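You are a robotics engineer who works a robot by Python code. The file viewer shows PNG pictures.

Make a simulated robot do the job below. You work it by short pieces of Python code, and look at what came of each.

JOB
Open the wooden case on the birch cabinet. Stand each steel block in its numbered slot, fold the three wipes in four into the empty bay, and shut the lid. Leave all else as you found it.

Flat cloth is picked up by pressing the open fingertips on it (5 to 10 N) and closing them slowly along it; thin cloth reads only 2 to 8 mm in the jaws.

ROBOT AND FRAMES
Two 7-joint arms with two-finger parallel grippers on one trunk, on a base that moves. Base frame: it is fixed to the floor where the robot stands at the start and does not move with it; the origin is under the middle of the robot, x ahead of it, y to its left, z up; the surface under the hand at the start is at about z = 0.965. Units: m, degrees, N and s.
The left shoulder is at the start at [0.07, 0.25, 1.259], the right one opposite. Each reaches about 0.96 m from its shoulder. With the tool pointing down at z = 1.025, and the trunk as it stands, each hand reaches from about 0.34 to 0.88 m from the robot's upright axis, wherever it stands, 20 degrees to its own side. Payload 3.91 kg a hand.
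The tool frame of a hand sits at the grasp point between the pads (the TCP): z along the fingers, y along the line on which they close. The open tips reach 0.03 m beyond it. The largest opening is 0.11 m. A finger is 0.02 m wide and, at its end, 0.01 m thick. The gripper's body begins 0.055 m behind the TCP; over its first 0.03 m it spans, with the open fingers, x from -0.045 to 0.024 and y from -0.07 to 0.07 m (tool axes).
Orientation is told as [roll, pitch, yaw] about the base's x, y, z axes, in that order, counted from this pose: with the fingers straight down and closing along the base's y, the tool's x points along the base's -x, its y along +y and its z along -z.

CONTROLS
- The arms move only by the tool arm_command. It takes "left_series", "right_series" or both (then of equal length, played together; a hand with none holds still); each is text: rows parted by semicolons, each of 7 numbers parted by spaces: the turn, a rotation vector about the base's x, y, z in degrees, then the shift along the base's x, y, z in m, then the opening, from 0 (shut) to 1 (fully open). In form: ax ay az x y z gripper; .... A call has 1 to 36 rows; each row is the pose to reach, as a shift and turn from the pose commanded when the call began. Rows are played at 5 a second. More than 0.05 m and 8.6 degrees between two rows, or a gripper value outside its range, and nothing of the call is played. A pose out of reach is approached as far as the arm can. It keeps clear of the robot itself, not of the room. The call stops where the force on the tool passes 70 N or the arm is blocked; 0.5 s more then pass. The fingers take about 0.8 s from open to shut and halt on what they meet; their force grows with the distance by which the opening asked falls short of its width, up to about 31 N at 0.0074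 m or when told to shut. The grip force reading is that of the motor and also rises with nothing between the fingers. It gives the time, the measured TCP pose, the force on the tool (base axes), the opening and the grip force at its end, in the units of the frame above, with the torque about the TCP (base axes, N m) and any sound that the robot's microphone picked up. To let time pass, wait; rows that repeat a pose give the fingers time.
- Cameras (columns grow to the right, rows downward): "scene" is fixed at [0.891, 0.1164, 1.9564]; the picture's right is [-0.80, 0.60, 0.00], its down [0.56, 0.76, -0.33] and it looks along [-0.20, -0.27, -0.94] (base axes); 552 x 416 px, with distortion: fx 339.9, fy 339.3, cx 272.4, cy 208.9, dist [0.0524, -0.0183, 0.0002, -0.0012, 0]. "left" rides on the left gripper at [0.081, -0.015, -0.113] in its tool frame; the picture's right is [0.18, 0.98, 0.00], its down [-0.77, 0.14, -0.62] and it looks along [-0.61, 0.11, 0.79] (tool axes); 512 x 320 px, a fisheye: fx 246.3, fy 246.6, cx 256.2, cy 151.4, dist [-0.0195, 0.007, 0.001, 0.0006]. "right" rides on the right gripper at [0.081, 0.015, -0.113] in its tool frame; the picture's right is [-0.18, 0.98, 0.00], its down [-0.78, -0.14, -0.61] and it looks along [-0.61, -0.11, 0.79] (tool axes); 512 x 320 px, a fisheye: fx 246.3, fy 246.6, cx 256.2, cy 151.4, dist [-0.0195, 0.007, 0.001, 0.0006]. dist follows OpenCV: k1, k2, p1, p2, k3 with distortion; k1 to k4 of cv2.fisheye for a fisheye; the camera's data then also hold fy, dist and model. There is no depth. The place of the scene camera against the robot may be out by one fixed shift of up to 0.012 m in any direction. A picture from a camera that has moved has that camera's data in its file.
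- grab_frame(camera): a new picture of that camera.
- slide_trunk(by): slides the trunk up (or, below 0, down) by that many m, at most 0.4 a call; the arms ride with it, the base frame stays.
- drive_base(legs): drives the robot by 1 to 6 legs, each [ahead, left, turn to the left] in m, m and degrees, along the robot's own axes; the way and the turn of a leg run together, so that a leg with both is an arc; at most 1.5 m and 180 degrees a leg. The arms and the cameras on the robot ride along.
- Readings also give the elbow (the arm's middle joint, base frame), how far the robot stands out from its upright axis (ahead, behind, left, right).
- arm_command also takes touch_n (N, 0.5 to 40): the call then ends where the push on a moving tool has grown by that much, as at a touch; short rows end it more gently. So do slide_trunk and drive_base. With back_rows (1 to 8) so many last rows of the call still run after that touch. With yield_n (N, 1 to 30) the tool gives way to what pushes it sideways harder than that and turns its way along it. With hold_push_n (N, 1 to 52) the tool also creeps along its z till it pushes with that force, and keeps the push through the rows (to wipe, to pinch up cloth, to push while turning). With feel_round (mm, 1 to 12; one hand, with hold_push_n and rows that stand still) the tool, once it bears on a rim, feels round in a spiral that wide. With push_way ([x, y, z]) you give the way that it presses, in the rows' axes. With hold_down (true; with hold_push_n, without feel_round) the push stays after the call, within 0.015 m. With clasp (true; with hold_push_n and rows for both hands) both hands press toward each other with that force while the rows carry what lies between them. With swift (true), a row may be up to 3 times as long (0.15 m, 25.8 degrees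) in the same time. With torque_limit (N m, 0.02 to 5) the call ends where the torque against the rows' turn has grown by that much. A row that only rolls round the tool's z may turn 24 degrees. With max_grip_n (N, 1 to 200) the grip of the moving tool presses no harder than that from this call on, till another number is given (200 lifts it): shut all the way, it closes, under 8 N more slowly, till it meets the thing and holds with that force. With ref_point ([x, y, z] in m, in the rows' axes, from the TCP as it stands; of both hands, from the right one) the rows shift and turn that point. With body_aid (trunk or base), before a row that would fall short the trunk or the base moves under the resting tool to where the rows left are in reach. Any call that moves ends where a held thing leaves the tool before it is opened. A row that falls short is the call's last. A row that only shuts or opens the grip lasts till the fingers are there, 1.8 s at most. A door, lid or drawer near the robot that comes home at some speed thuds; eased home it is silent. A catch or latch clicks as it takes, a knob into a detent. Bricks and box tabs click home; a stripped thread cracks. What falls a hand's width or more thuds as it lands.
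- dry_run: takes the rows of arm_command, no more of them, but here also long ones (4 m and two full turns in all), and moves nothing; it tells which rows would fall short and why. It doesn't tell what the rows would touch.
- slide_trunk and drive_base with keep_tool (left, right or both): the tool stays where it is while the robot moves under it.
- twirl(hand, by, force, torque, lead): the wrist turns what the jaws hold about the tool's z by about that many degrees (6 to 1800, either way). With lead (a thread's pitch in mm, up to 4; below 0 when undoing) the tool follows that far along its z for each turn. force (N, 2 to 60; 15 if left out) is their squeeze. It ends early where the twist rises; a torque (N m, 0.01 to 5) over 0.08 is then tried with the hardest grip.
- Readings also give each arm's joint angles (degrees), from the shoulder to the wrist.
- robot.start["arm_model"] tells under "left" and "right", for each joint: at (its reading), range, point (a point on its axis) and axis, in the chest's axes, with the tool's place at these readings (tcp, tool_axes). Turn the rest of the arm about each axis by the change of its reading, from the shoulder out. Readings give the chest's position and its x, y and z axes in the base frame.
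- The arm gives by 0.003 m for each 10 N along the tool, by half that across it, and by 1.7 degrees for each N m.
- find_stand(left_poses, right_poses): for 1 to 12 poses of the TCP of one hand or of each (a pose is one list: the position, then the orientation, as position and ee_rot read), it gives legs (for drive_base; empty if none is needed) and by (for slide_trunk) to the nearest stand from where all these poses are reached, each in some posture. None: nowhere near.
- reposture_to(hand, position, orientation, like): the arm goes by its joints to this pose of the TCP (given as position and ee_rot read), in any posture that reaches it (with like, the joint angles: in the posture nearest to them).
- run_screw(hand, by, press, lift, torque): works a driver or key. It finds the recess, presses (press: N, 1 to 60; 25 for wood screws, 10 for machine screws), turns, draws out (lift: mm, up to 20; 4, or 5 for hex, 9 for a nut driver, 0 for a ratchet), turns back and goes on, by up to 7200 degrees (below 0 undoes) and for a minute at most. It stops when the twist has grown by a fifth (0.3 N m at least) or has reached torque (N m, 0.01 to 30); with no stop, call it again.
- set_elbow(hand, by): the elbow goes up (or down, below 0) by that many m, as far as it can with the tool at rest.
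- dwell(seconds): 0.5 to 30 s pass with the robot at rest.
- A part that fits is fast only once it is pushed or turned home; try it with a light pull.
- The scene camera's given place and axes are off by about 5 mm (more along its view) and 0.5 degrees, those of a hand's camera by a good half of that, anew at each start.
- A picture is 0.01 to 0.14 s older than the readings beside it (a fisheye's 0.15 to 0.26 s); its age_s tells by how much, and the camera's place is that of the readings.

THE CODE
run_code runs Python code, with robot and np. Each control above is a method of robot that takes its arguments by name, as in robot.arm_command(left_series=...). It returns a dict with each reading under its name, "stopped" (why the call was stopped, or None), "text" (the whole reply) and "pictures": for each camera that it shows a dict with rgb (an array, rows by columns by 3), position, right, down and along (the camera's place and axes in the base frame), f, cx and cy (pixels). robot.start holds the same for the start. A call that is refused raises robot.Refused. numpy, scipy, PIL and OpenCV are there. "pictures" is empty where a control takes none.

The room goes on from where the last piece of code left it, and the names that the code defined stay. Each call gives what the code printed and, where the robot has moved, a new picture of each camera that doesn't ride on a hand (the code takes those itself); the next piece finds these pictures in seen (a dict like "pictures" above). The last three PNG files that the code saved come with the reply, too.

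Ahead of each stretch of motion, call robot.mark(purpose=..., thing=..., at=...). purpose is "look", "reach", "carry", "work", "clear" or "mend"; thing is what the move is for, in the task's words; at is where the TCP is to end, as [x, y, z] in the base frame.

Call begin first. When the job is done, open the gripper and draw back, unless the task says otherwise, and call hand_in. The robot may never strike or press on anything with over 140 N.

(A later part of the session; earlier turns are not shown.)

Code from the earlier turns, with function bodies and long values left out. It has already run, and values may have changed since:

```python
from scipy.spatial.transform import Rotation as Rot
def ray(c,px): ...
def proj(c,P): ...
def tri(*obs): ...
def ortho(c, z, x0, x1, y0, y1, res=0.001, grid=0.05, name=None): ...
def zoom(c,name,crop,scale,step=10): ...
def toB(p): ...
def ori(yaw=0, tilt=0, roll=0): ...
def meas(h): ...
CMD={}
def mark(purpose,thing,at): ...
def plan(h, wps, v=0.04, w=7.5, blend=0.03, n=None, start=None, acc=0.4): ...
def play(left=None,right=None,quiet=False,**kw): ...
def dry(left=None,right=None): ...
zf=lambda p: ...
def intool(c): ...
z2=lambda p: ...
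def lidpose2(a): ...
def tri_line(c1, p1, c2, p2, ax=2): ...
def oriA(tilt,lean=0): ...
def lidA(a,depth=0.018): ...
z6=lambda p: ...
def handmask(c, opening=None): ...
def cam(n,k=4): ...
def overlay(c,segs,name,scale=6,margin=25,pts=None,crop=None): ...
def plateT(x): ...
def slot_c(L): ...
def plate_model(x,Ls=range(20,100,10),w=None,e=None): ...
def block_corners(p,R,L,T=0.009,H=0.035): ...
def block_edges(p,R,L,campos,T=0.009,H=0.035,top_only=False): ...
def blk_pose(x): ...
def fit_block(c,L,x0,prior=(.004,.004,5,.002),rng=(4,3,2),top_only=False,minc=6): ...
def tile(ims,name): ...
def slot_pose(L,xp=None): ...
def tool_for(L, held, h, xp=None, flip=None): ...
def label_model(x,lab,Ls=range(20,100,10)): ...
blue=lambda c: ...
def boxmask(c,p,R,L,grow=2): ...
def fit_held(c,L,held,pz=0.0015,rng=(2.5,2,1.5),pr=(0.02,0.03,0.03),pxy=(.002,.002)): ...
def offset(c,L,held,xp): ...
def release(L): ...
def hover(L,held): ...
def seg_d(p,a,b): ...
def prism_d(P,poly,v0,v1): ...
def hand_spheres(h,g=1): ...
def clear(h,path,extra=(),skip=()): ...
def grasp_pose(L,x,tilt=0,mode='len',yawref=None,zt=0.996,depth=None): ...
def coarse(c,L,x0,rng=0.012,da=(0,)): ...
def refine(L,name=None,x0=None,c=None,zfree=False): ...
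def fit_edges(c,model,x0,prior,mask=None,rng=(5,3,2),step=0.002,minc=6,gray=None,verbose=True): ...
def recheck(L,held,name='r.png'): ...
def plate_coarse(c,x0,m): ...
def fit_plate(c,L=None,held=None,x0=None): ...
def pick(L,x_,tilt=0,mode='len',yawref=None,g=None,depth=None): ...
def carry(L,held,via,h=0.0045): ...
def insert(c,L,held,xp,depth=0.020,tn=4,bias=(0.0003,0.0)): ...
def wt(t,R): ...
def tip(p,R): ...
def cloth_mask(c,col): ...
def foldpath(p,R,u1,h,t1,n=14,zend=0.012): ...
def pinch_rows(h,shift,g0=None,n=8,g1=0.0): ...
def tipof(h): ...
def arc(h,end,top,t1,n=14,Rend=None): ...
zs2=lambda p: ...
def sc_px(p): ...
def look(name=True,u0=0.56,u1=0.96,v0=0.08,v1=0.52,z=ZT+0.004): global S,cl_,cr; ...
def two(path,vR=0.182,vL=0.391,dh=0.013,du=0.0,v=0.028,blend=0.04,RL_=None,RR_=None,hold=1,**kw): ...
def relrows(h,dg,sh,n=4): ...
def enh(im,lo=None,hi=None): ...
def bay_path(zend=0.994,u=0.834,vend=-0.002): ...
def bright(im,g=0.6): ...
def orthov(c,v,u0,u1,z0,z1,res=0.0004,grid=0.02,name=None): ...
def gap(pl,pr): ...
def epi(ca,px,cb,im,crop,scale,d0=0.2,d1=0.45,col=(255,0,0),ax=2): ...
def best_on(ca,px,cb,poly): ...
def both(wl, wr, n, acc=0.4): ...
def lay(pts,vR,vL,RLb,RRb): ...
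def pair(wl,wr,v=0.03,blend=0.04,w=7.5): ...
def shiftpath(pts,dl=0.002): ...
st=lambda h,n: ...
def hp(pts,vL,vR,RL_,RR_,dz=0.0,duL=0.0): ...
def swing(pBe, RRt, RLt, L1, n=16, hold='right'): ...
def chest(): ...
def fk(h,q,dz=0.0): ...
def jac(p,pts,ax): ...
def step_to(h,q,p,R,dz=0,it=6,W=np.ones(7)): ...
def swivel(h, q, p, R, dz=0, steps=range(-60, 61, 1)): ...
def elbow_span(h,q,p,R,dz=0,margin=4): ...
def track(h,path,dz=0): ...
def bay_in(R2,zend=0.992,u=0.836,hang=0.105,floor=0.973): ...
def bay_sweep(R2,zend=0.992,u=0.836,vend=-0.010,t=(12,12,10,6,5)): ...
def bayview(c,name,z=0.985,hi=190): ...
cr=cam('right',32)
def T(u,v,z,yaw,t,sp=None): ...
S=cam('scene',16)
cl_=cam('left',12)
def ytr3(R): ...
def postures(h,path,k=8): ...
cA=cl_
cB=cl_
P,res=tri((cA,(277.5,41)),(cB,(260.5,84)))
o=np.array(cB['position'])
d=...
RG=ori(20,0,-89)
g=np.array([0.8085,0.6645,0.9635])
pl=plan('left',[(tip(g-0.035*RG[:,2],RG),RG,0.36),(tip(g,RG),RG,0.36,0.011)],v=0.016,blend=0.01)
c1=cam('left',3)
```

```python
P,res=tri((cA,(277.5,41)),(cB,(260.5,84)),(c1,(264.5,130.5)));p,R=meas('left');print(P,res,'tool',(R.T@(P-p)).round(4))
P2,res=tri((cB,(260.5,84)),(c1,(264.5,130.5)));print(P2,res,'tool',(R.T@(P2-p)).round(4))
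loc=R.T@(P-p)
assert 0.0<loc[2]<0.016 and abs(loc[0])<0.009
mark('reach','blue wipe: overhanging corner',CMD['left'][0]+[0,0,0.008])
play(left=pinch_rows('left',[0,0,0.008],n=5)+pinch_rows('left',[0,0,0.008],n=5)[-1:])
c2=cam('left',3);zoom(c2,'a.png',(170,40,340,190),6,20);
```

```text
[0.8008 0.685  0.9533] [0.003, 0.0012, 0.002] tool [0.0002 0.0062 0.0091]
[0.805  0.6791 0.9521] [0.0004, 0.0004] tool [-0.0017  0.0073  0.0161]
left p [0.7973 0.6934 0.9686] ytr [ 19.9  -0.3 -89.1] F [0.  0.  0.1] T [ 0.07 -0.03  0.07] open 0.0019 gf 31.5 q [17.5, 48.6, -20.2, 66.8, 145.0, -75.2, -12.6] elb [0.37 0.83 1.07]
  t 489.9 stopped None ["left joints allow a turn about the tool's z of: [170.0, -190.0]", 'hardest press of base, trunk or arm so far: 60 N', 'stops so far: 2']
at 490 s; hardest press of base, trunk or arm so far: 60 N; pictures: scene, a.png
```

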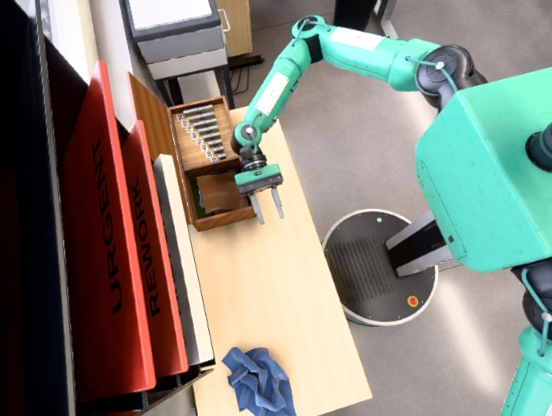

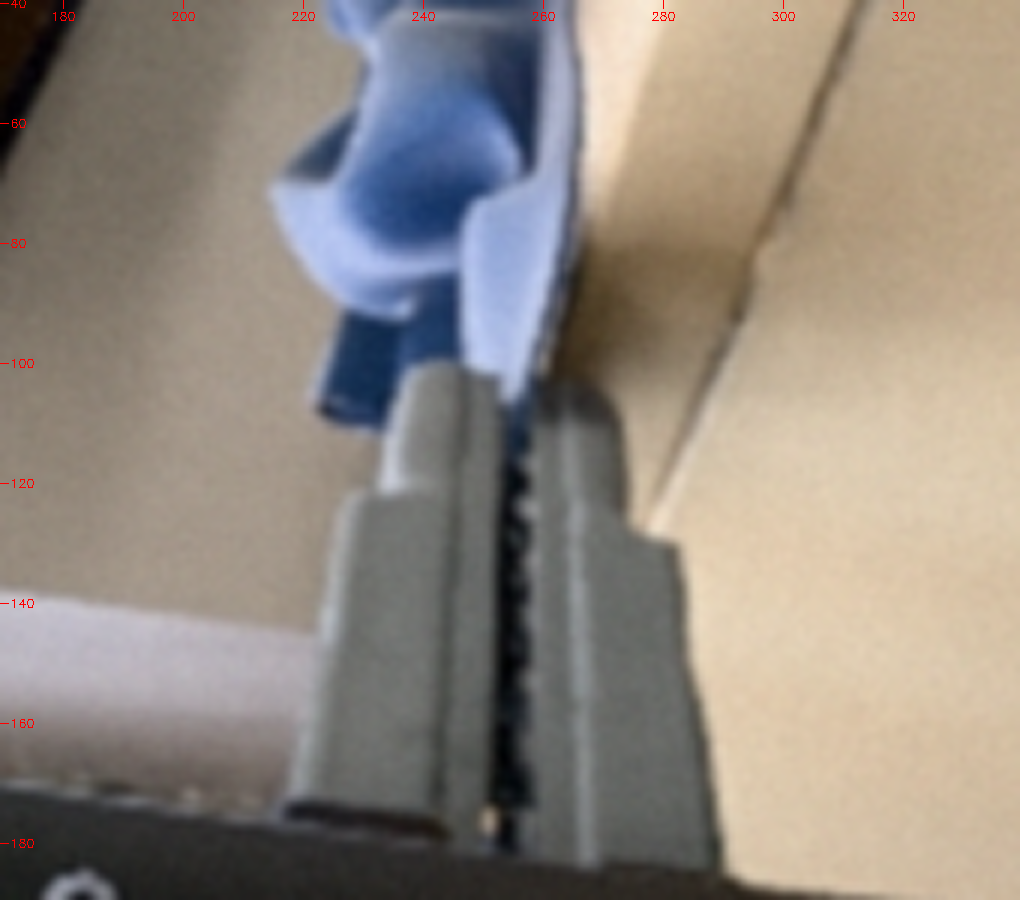

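```python
RH=wt(35,ori(85,0))
R1=ori(35,0,-68);R2=ori(60,0,-48)
pl=plan('left',[(tip([0.812,0.640,1.07],R1),R1,0),(tip([0.80,0.55,1.23],R2),R2,0),(tip([0.755,0.42,1.325],RH),RH,0)],v=0.032,blend=0.06)
track('left',pl);clear('left',pl);gap(pl,st('right',len(pl)));dry(left=pl)
postures('left',pl,5)
```

```text
left lowest elbow [0.36 0.84 1.07] row 0 | least joint margin -1 (joint 6, row 16) | end q [  87.   33.  -53.  121.   68. -116.  157.]
left 17 rows; clearance {}
hand gap (np.float64(0.272), 16, (0, 0, 0.02), (0, 0, 0.02)) tips [0.508, 0.494, 0.48, 0.466, 0.451, 0.436, 0.42, 0.406, 0.394, 0.381, 0.367, 0.351, 0.335, 0.319, 0.306, 0.295, 0.291]
every row is in reach
   margin 1 [0.4  0.65 1.68] [ 164.   19. -146.  120.  112.  -41.  158.]
   margin 8 [0.45 0.72 1.63] [ 153.   30. -131.  120.  100.  -56.  164.]
   margin 7 [0.5  0.76 1.56] [ 138.   38. -114.  120.   91.  -72.  165.]
   margin 7 [0.54 0.78 1.48] [122.  41. -95. 120.  84. -86. 165.]
   margin 9 [0.58 0.77 1.4 ] [105.  40. -75. 120.  78. -99. 163.]
   margin 2 [0.61 0.74 1.32] [  89.   34.  -57.  120.   69. -113.  158.]
at 490 s; hardest press of base, trunk or arm so far: 60 N; pictures: scene
```

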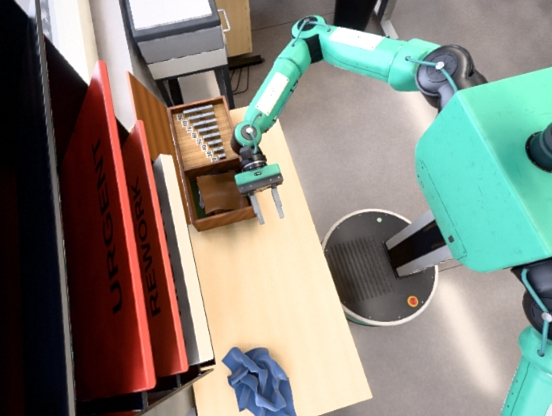

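```python
RH=ori(66,0,-46)
R1=ori(33,0,-70);R2=ori(52,0,-54)
pl=plan('left',[(tip([0.812,0.640,1.07],R1),R1,0),(tip([0.80,0.55,1.23],R2),R2,0),(tip([0.765,0.435,1.325],RH),RH,0)],v=0.030,blend=0.06)
track('left',pl);clear('left',pl)
mark('carry','blue wipe: hang it from its corner',pl[-1][0])
play(left=pl)
def hangview():
    global S,cr,cl_
    S=cam('scene',8);cr=cam('right',2);cl_=cam('left',2)
    zoom(S,'s.png',(200,260,340,416),7,20);zoom(cr,'r.png',(180,0,380,150),7,20);zoom(cl_,'l.png',(120,0,400,200),5,20)
hangview()
```

```text
left lowest elbow [0.36 0.84 1.07] row 0 | least joint margin 16 (joint 4, row 14) | end q [ 80.  46. -48. 127.  68. -93. 137.]
left 17 rows; clearance {}
left p [0.7445 0.4434 1.3431] ytr [ 66.   -0.2 -45.7] F [-0.3  0.3 -0.3] T [ 0.05 -0.09  0.  ] open 0.0019 gf 30.4 q [78.6, 45.5, -46.6, 127.4, 67.9, -93.9, 137.0] elb [0.56 0.8  1.27]
  t 493.8 stopped None ["left joints allow a turn about the tool's z of: [310.0, -40.0]", 'hardest press of base, trunk or arm so far: 60 N', 'stops so far: 2']
at 496 s; hardest press of base, trunk or arm so far: 60 N; pictures: scene, s.png, r.png, l.png
```

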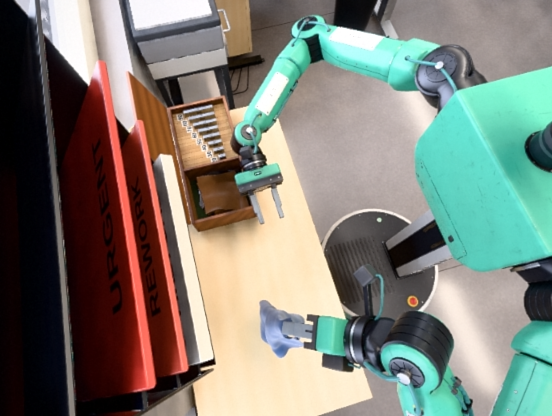

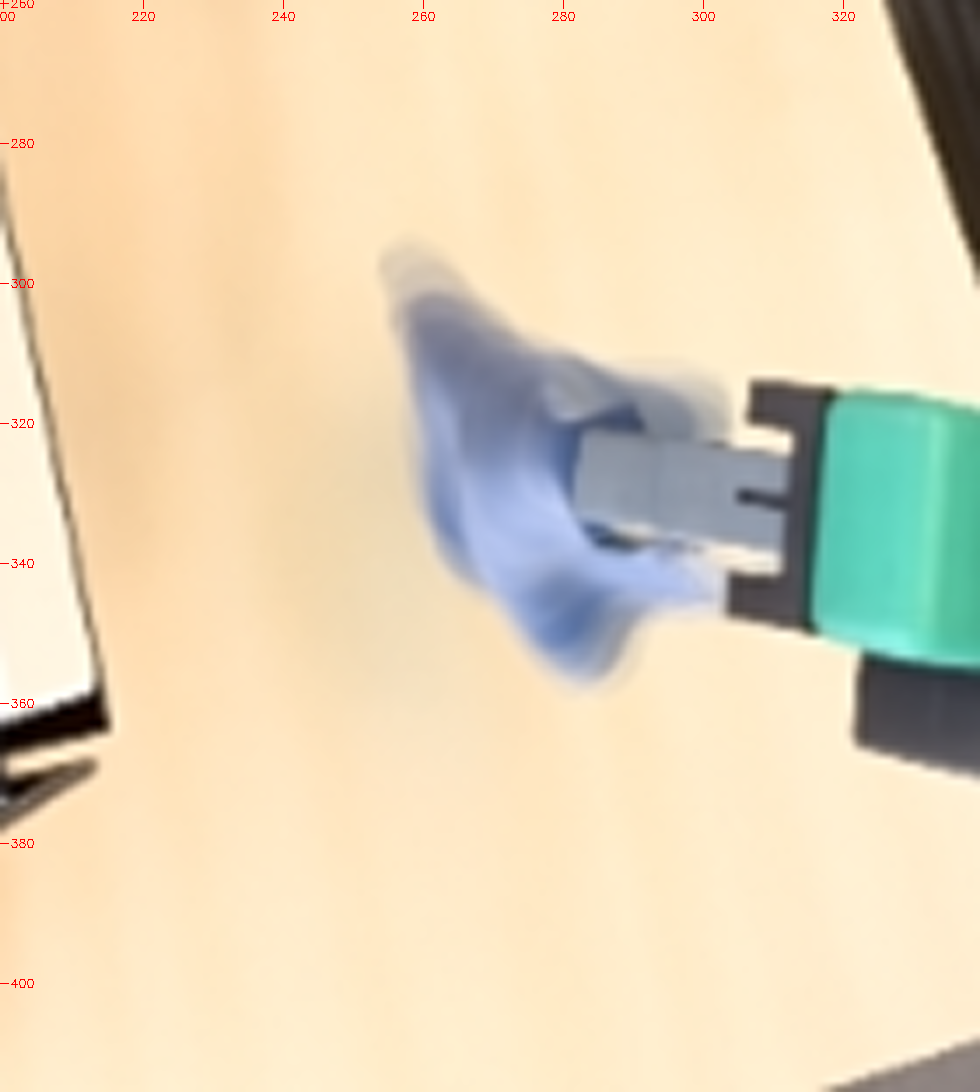

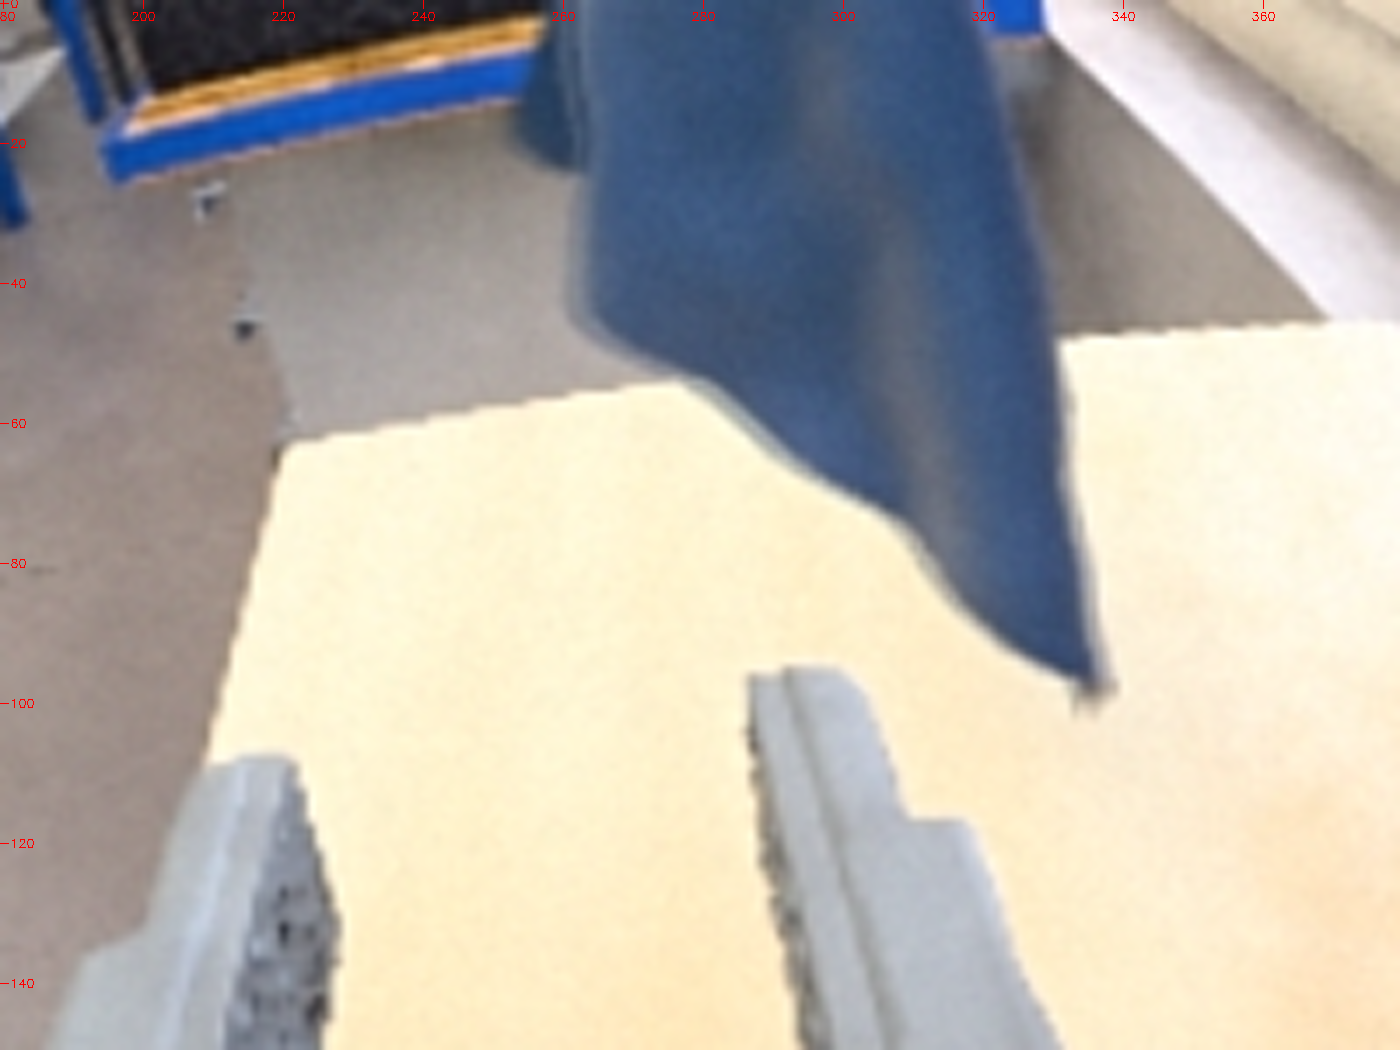

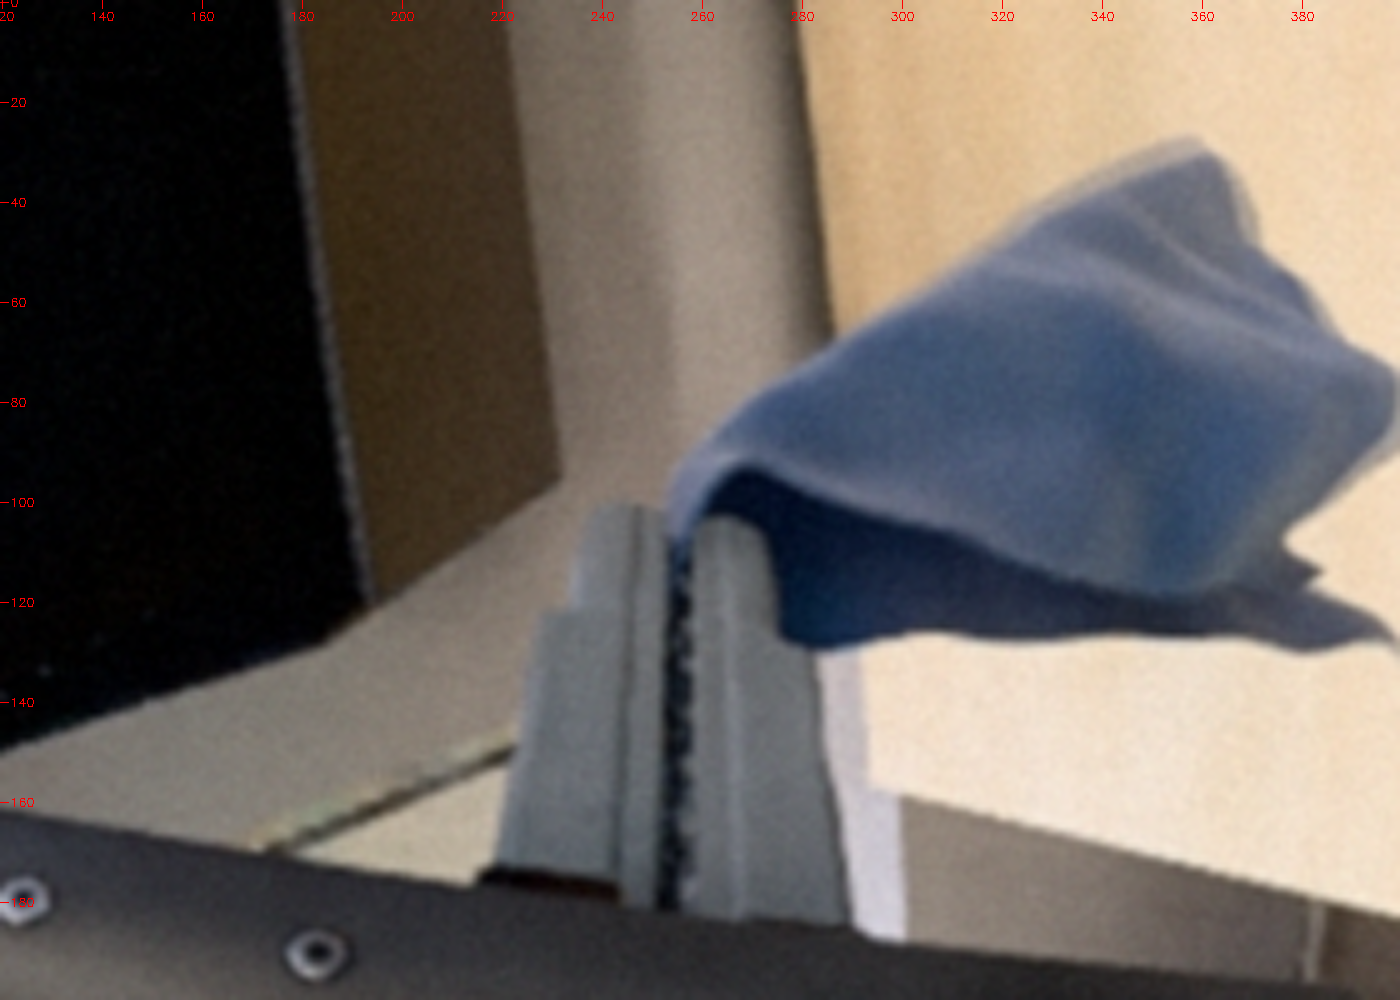

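```python
def hangview():
    global S,cr,cl_
    S=cam('scene',6);cr=cam('right',3);cl_=cam('left',3)
    zoom(S,'s.png',(240,285,320,370),12,10);zoom(cr,'r.png',(230,0,360,120),9,10);zoom(cl_,'l.png',(240,0,440,170),7,20)
hangview()
```

```text
at 499 s; hardest press of base, trunk or arm so far: 60 N; pictures: s.png, r.png, l.png
```

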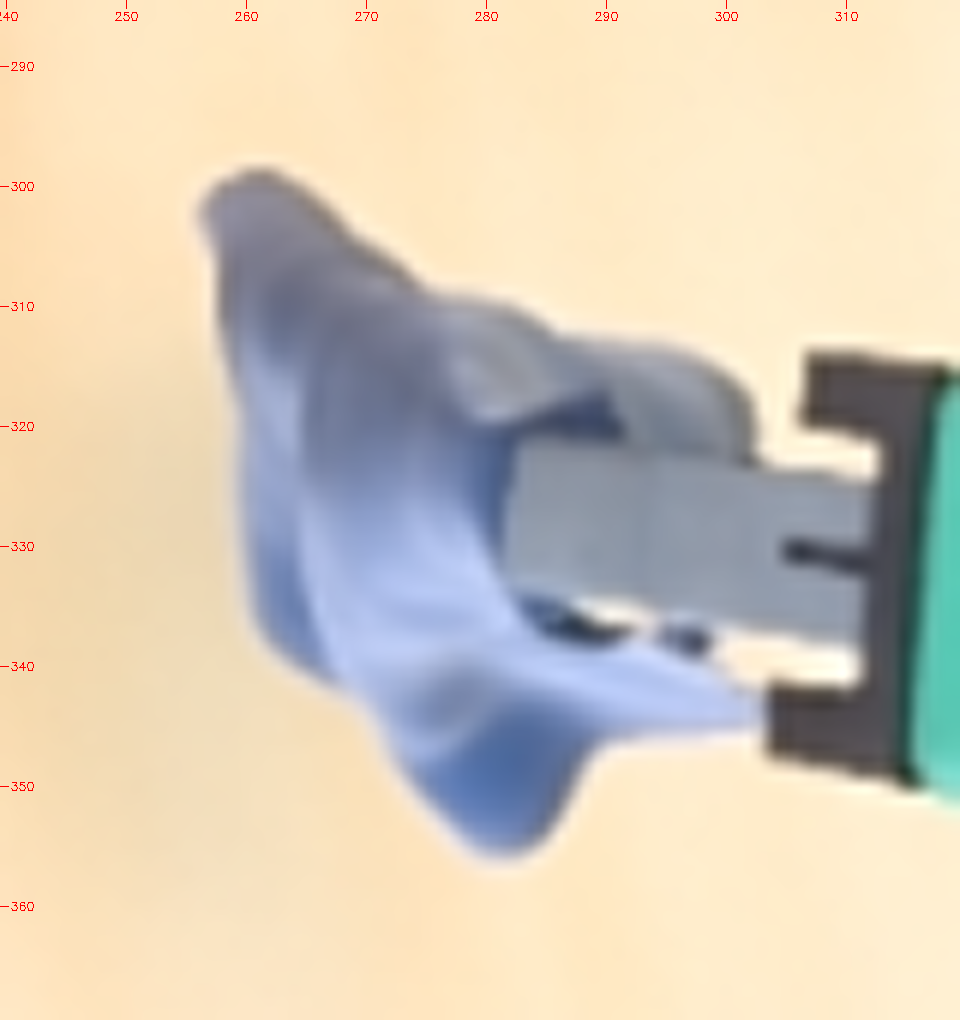

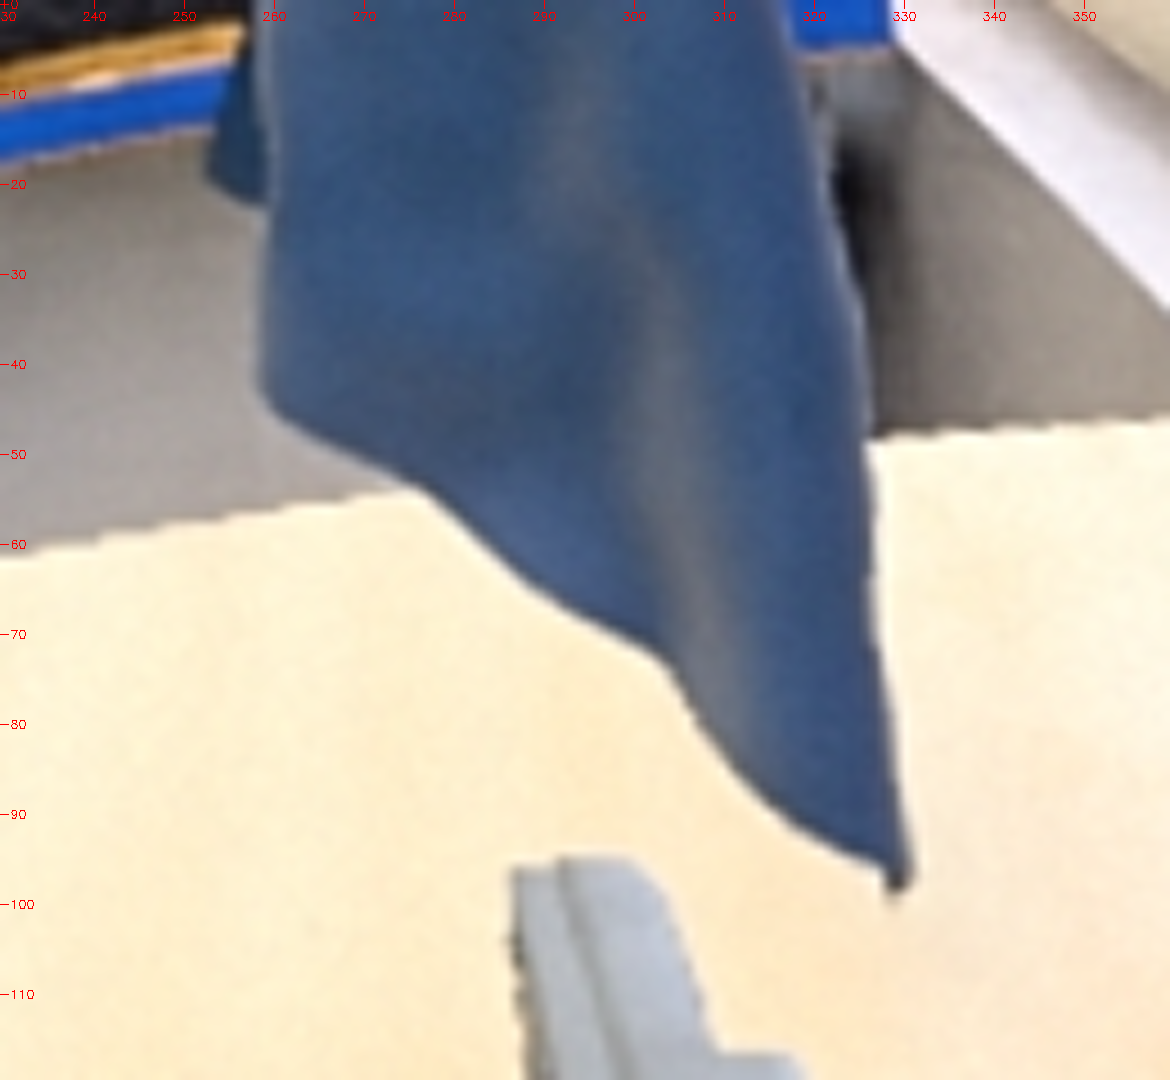

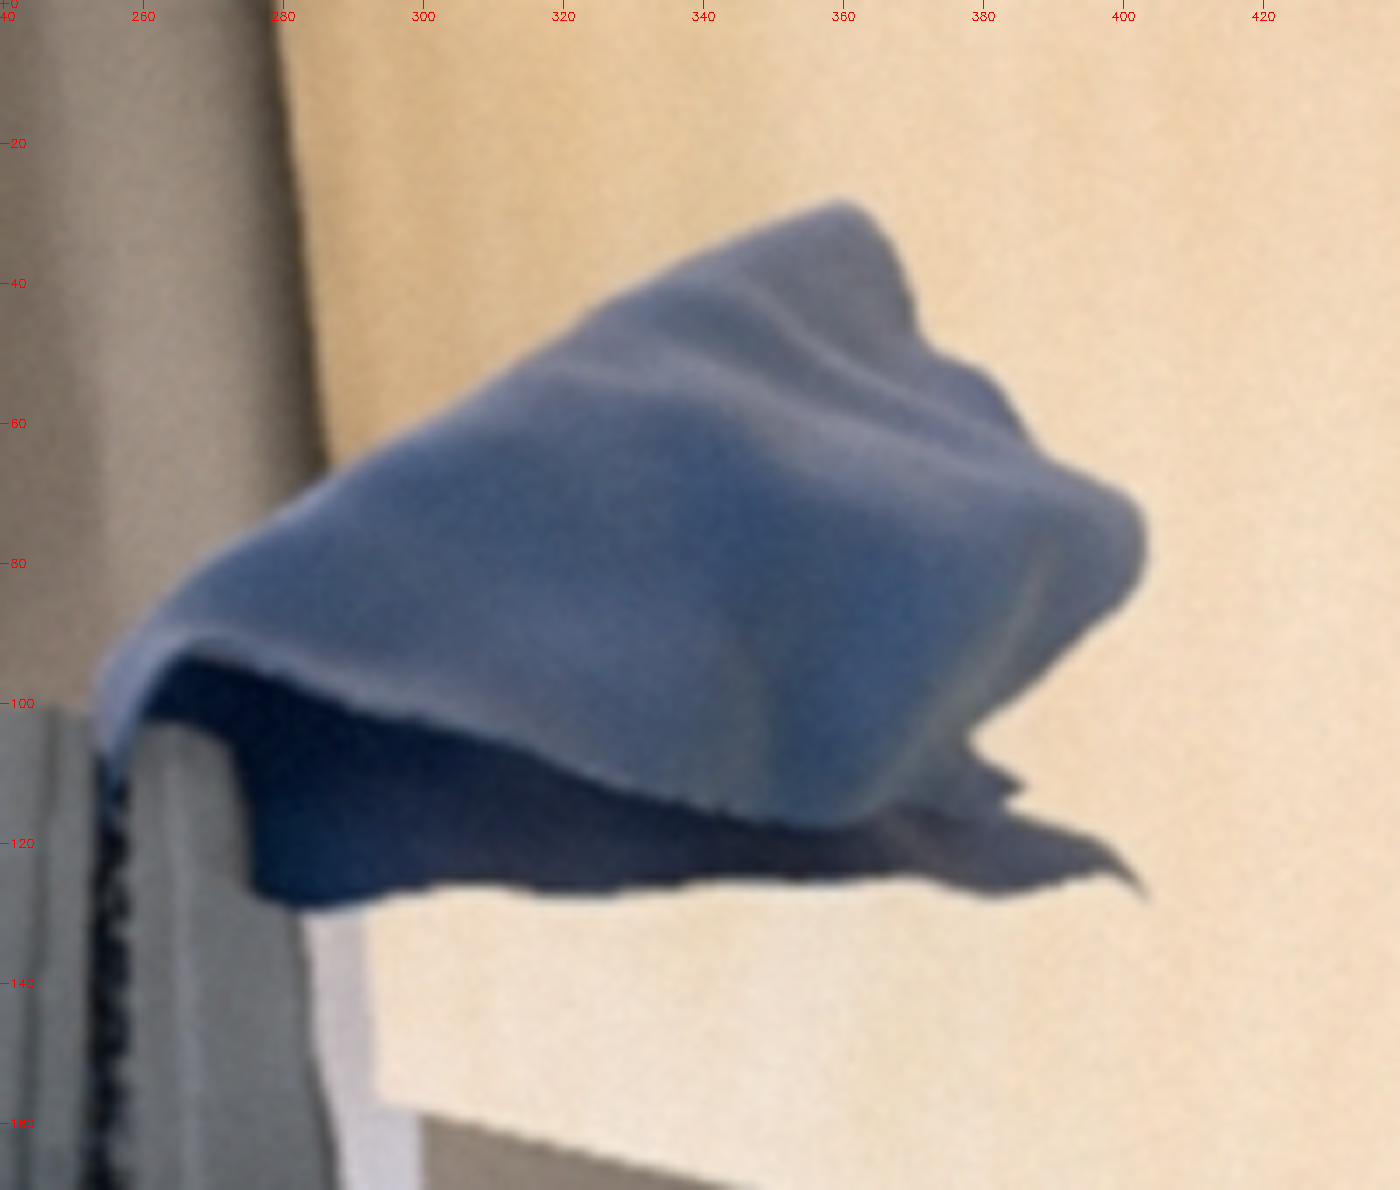

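```python
print('left corner',tri((cl_,(403.5,128)),(cr,(252.5,18.5))))
print('  its edge',best_on(cl_,(395,120),cr,[(252.5,18.5),(259,22),(270,26)]))
print('bottom',tri((cr,(329,99)),(S,(260,300))))
print('bulge',tri((cl_,(403,78)),(cr,(259,44))), tri((cl_,(403,78)),(S,(301,318))))
d=ray(cl_,(386,112));o=np.array(cl_['position'])
for z in (1.09,1.10,1.11,1.12,1.13):
    P=o+d*(z-o[2])/d[2];print('right corner if z',P.round(3),proj(S,P).round(0),proj(cr,P).round(0), np.linalg.norm(P-tipof('left')).round(3))
ortho(S,1.11,0.66,0.88,0.33,0.55,res=0.00025,grid=0.02,name='o.png');
```

```text
left corner (array([0.7074, 0.4896, 1.1199]), [0.0009, 0.0009])
  its edge (array([0.7235, 0.4839, 1.1087]), 0.0)
bottom (array([0.8027, 0.3537, 1.0272]), [0.0019, 0.0019])
bulge (array([0.7147, 0.4286, 1.0943]), [0.0015, 0.0015]) (array([0.7167, 0.4272, 1.0945]), [0.0017, 0.0017])
right corner if z [0.742 0.479 1.09 ] [297. 345.] [276.  33.] 0.24
right corner if z [0.739 0.477 1.1  ] [299. 343.] [274.  28.] 0.23
right corner if z [0.737 0.474 1.11 ] [300. 342.] [271.  23.] 0.22
right corner if z [0.734 0.472 1.12 ] [301. 341.] [269.  19.] 0.211
right corner if z [0.731 0.47  1.13 ] [302. 340.] [266.  14.] 0.201
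at 499 s; hardest press of base, trunk or arm so far: 60 N; pictures: o.png
```

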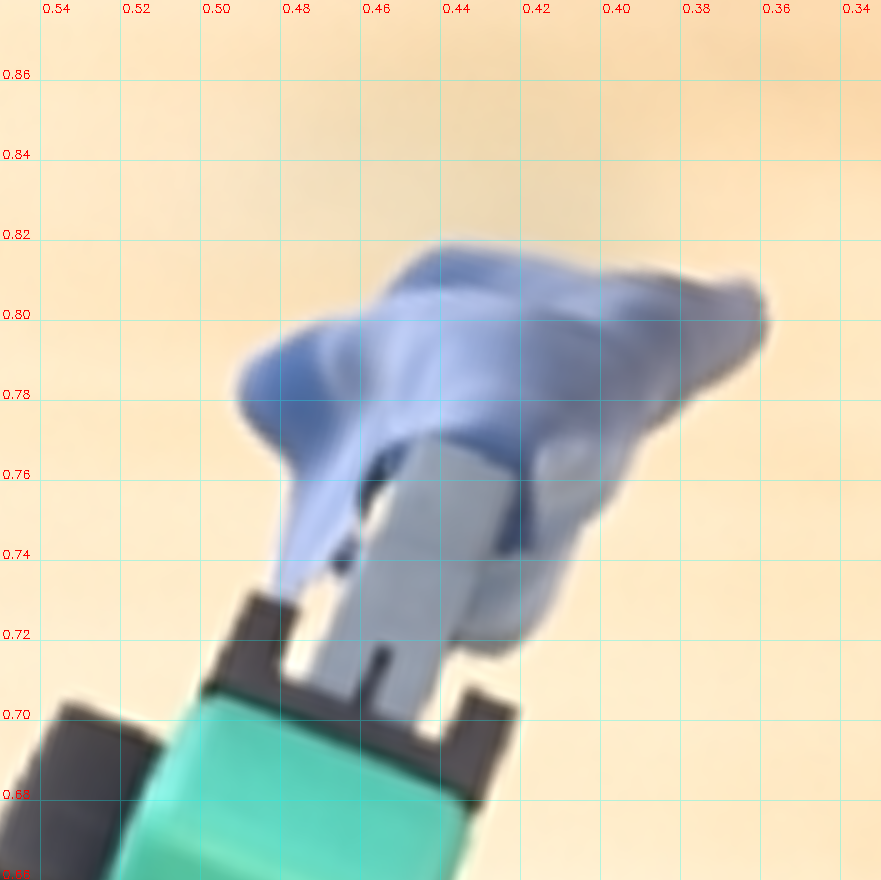

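```python
def W(u,v,z,R,g=None,sp=None): return (tip([u,v,z],R),R,g)+((sp,) if sp else ())
Ra=ori(35,0,-15);Rb=ori(-40,0,0);Rc_=ori(-110,0,0);Rd=ori(-168,0,0)
pl=plan('left',[W(0.755,0.44,1.305,Ra),W(0.745,0.45,1.295,Rb),W(0.745,0.46,1.295,Rc_),W(0.745,0.47,1.295,Rd)],v=0.02,w=8.3)
track('left',pl);clear('left',pl);dry(left=pl)
postures('left',pl,6)
```

```text
left lowest elbow [0.56 0.8  1.28] row 0 | least joint margin -12 (joint 6, row 31) | end q [  84.   34.  -50.  103.   94. -127.  -99.]
left 32 rows; clearance {'rack': (0.025, 31, (0.081, -0.015, -0.113))}
left hand would fall short: row 25, 26, 27, 28, 29, 30, 31, 32 (row 25: joint 6, 7 at its end (1 is at the shoulder); short by 0.001 m and 137.0 degrees; another posture of the arm reaches the last pose; with body_aid the robot looks for a place from which the rows are in reach)
   margin 0 [0.46 0.68 1.64] [ 152.   23. -147.  102.  144.  -68. -129.]
   margin 11 [0.49 0.72 1.6 ] [ 146.   30. -136.  102.  134.  -75. -122.]
   margin 23 [0.51 0.75 1.56] [ 137.   36. -124.  102.  126.  -82. -116.]
   margin 26 [0.53 0.77 1.51] [ 128.   40. -111.  102.  119.  -89. -111.]
   margin 18 [0.55 0.78 1.46] [ 118.   42.  -97.  102.  113.  -97. -107.]
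   margin 10 [0.57 0.78 1.41] [ 108.   42.  -83.  102.  107. -105. -104.]
   margin 2 [0.59 0.77 1.37] [  97.   40.  -70.  102.  102. -113. -102.]
at 499 s; hardest press of base, trunk or arm so far: 60 N; pictures: scene
```

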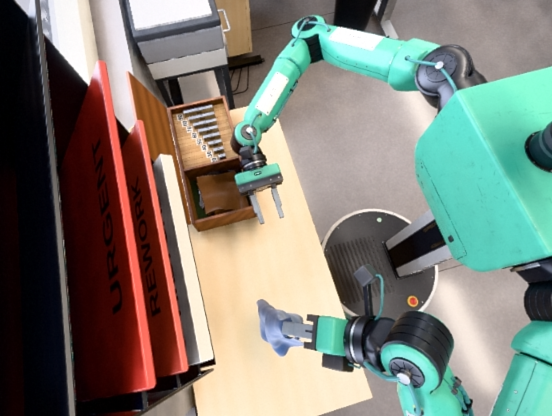

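```python
print([round(np.degrees(Rot.from_matrix(q[1]@CMD['left'][1].T).magnitude())) for q in pl])
dry(left=pl[:22])
```

```text
[3, 11, 19, 27, 35, 43, 50, 57, 64, 71, 79, 86, 94, 101, 109, 116, 124, 131, 138, 145, 153, 160, 167, 175, 178, 170, 163, 156, 148, 141, 134, 131]
every row is in reach
at 499 s; hardest press of base, trunk or arm so far: 60 N; pictures: scene
```

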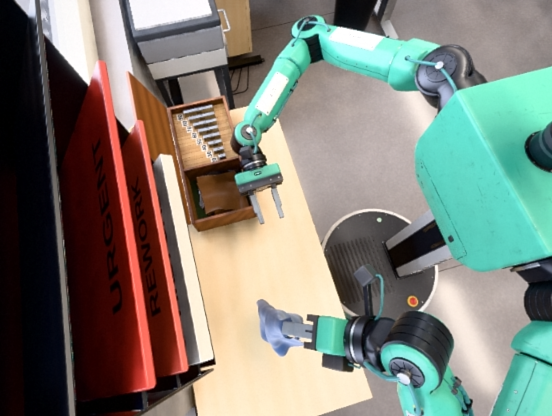

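```python
def rows_txt(h,poses):
    p0,R0_=CMD[h];out=[];prev=np.zeros(3)
    for p,R,g in poses:
        rv=Rot.from_matrix(R@R0_.T).as_rotvec(degrees=True);a=np.linalg.norm(rv)
        if a>90:
            alt=rv*(1-360/a)
            if np.linalg.norm(alt-prev)<np.linalg.norm(rv-prev): rv=alt
        prev=rv
        out.append('%.3f %.3f %.3f %.5f %.5f %.5f %.4f'%(*toB(rv),*toB(np.array(p)-p0),min(1,max(0,g))))
    return '; '.join(out)
dry(left=pl)
pl=plan('left',[W(0.755,0.44,1.305,Ra),W(0.742,0.452,1.295,ori(-55,0,0))],v=0.02,w=8.0)
clear('left',pl)
mark('carry','blue wipe: turn its free corner to the right hand',pl[-1][0])
play(left=pl)
def hangview(k=1):
    global S,cr,cl_
    for _ in range(k): cam('scene',6)
    S=cam('scene',3);cr=cam('right',3);cl_=cam('left',3)
    zoom(S,'s.png',(220,270,340,390),7,10);zoom(cr,'r.png',(210,0,380,140),7,10);zoom(cl_,'l.png',(150,0,370,190),6,20)
hangview(2)
```

```text
every row is in reach
left 19 rows; clearance {'rack': (0.042, 18, (-0.022, 0.075, -0.125))}
left p [0.7418 0.4518 1.3218] ytr [-54.8  -0.3   0.1] F [-0.1  0.5 -0.3] T [-0.07 -0.01  0.03] open 0.0019 gf 31.2 q [107.8, 40.2, -83.3, 103.5, 107.8, -104.4, 11.8] elb [0.58 0.77 1.42]
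  t 503.4 stopped None ["left joints allow a turn about the tool's z of: [180.0, -180.0]", 'hardest press of base, trunk or arm so far: 60 N', 'stops so far: 2']
at 505 s; hardest press of base, trunk or arm so far: 60 N; pictures: scene, s.png, r.png, l.png
```

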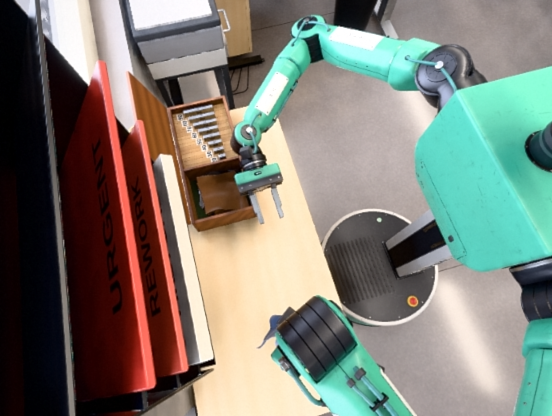

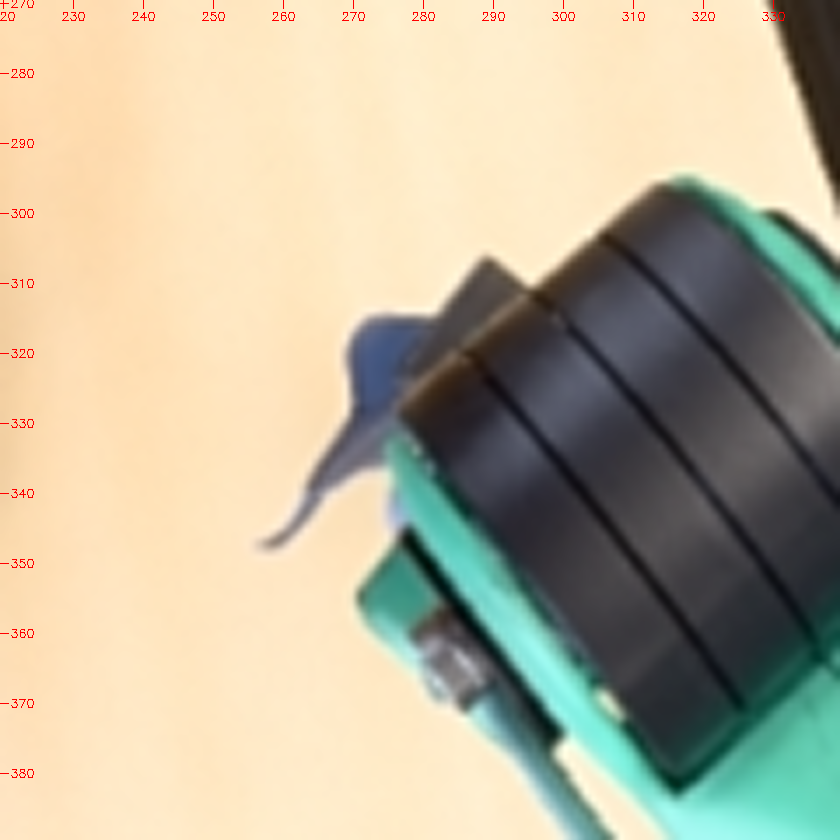

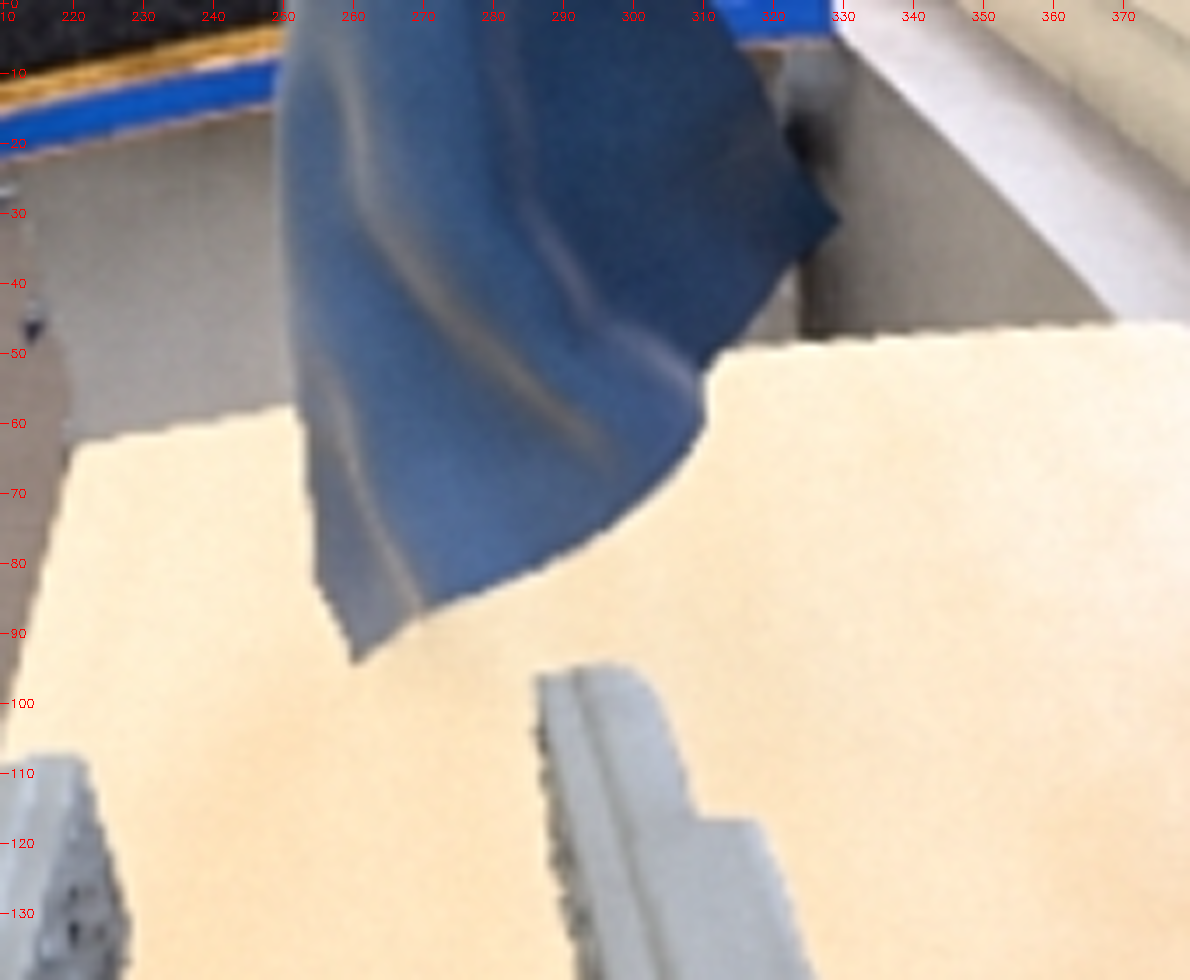

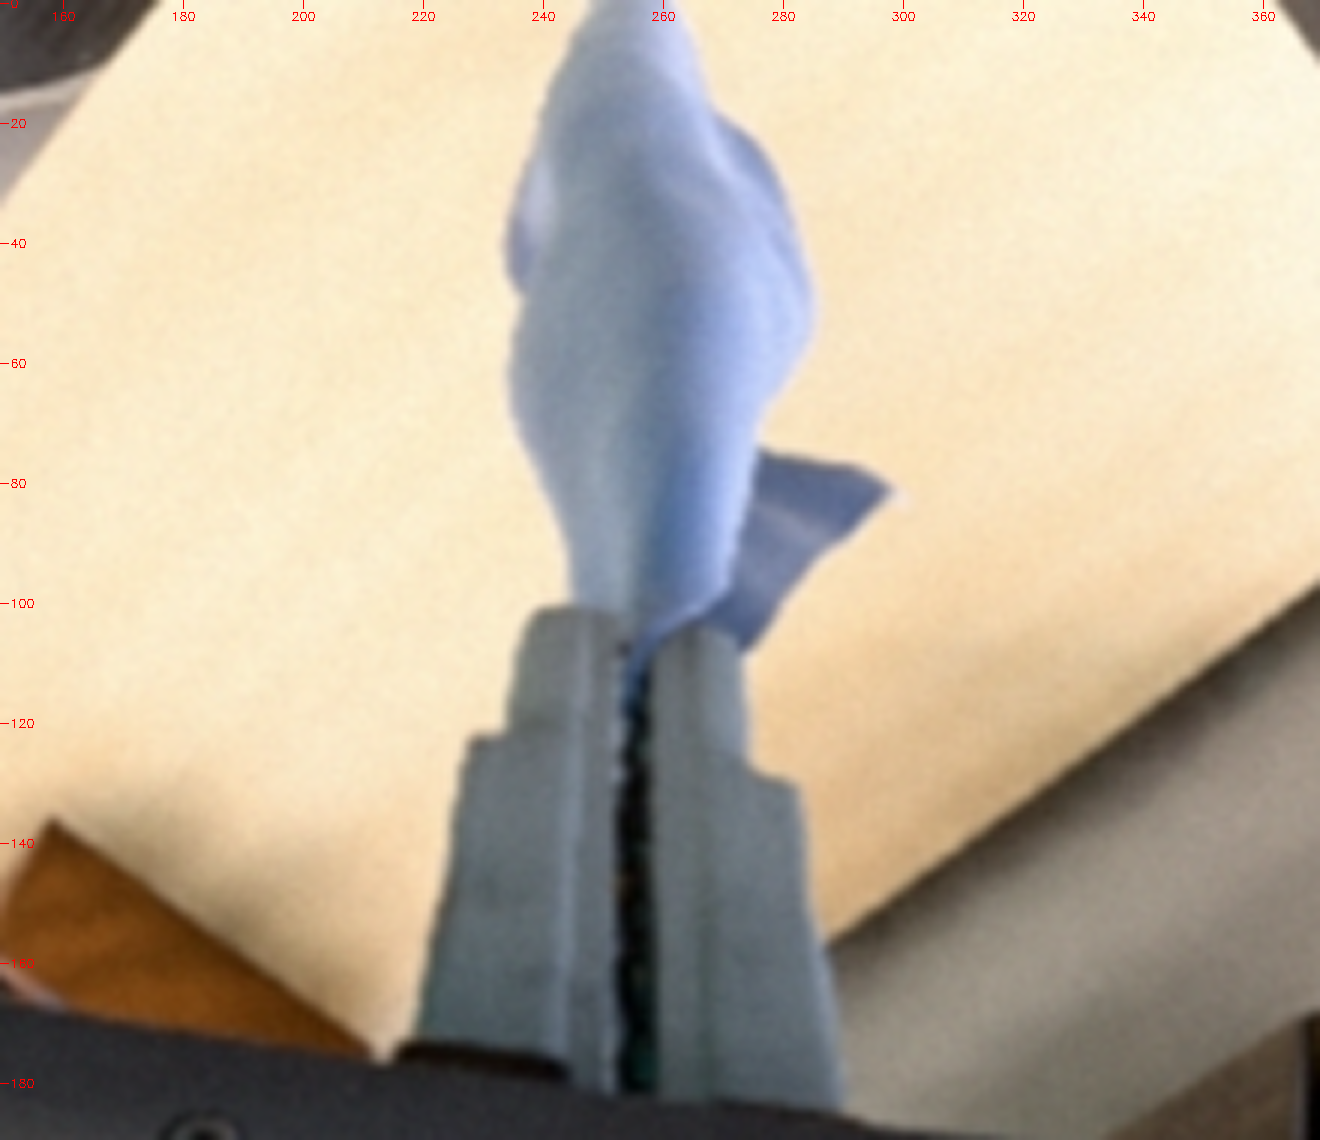

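```python
C,res=tri((cr,(329.5,30.5)),(cl_,(298,81)),(S,(256.5,347)));print(C,res)
lowS=[(256.5,347),(260,346),(263,341),(266,336),(270,330),(269.5,320),(272,315)]
for px in [(322,38),(316,46),(311,51),(310,59)]: print('lower edge',px,best_on(cr,px,S,lowS), best_on(cr,px,cl_,[(298,81),(292,77),(284,76),(276,74)]))
for px in [(323,23),(319,12),(313,1)]: print('side edge',px,best_on(cr,px,cl_,[(298,81),(290,88),(282,96),(274,108)]))
print(tipof('left'),np.linalg.norm(C-tipof('left')))
```

```text
[0.8308 0.4585 1.0903] [0.0022, 0.0055, 0.004]
lower edge (322, 38) (array([0.8163, 0.4491, 1.0833]), 0.0) (array([0.8174, 0.4549, 1.0808]), 0.0001)
lower edge (316, 46) (array([0.8034, 0.4379, 1.0744]), 0.0) (array([0.804 , 0.4414, 1.0728]), 0.0001)
lower edge (311, 51) (array([0.7909, 0.4126, 1.0782]), 0.0) (array([0.7978, 0.4378, 1.0671]), 0.0033)
lower edge (310, 59) (array([0.7875, 0.4063, 1.0678]), 0.0) (array([0.7981, 0.4355, 1.0546]), 0.0068)
side edge (323, 23) (array([0.8165, 0.4354, 1.1149]), 0.0)
side edge (319, 12) (array([0.8103, 0.4295, 1.1355]), 0.0)
side edge (313, 1) (array([0.8034, 0.4331, 1.1528]), 0.0)
[0.742 0.452 1.295] 0.22328078614800403
at 505 s; hardest press of base, trunk or arm so far: 60 N; pictures: none, as the robot has not moved
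```

```python
Rd=ori(-177,0,0)
pl=plan('left',[W(0.738,0.460,1.295,Rd)],v=0.02,w=7.5)
RRg=ori(-91,-80)
pr=plan('right',[W(0.697,0.322,1.105,RRg,0.36)],v=0.02,n=len(pl))
track('left',pl);track('right',pr);clear('left',pl);clear('right',pr);gap(pl,pr);dry(left=pl,right=pr)
```

```text
left lowest elbow [0.59 0.77 1.38] row 17 | least joint margin 4 (joint 6, row 17) | end q [ 100.   40.  -72.  104.  104. -111. -109.]
right lowest elbow [ 0.53 -0.23  1.15] row 17 | least joint margin 31 (joint 4, row 14) | end q [ 56.  43. -76. 113. -53.  24. -65.]
left 18 rows; clearance {'rack': (0.024, 17, (0.081, -0.015, -0.113))}
right 18 rows; clearance {'case': (0.039, 17, (0, 0, -0.19))}
hand gap (np.float64(0.221), 17, (0, 0, 0.02), (0, 0, 0.02)) tips [0.298, 0.293, 0.288, 0.284, 0.279, 0.275, 0.271, 0.267, 0.263, 0.259, 0.256, 0.252, 0.249, 0.246, 0.244, 0.241, 0.239, 0.238]
every row is in reach
at 505 s; hardest press of base, trunk or arm so far: 60 N; pictures: scene
```

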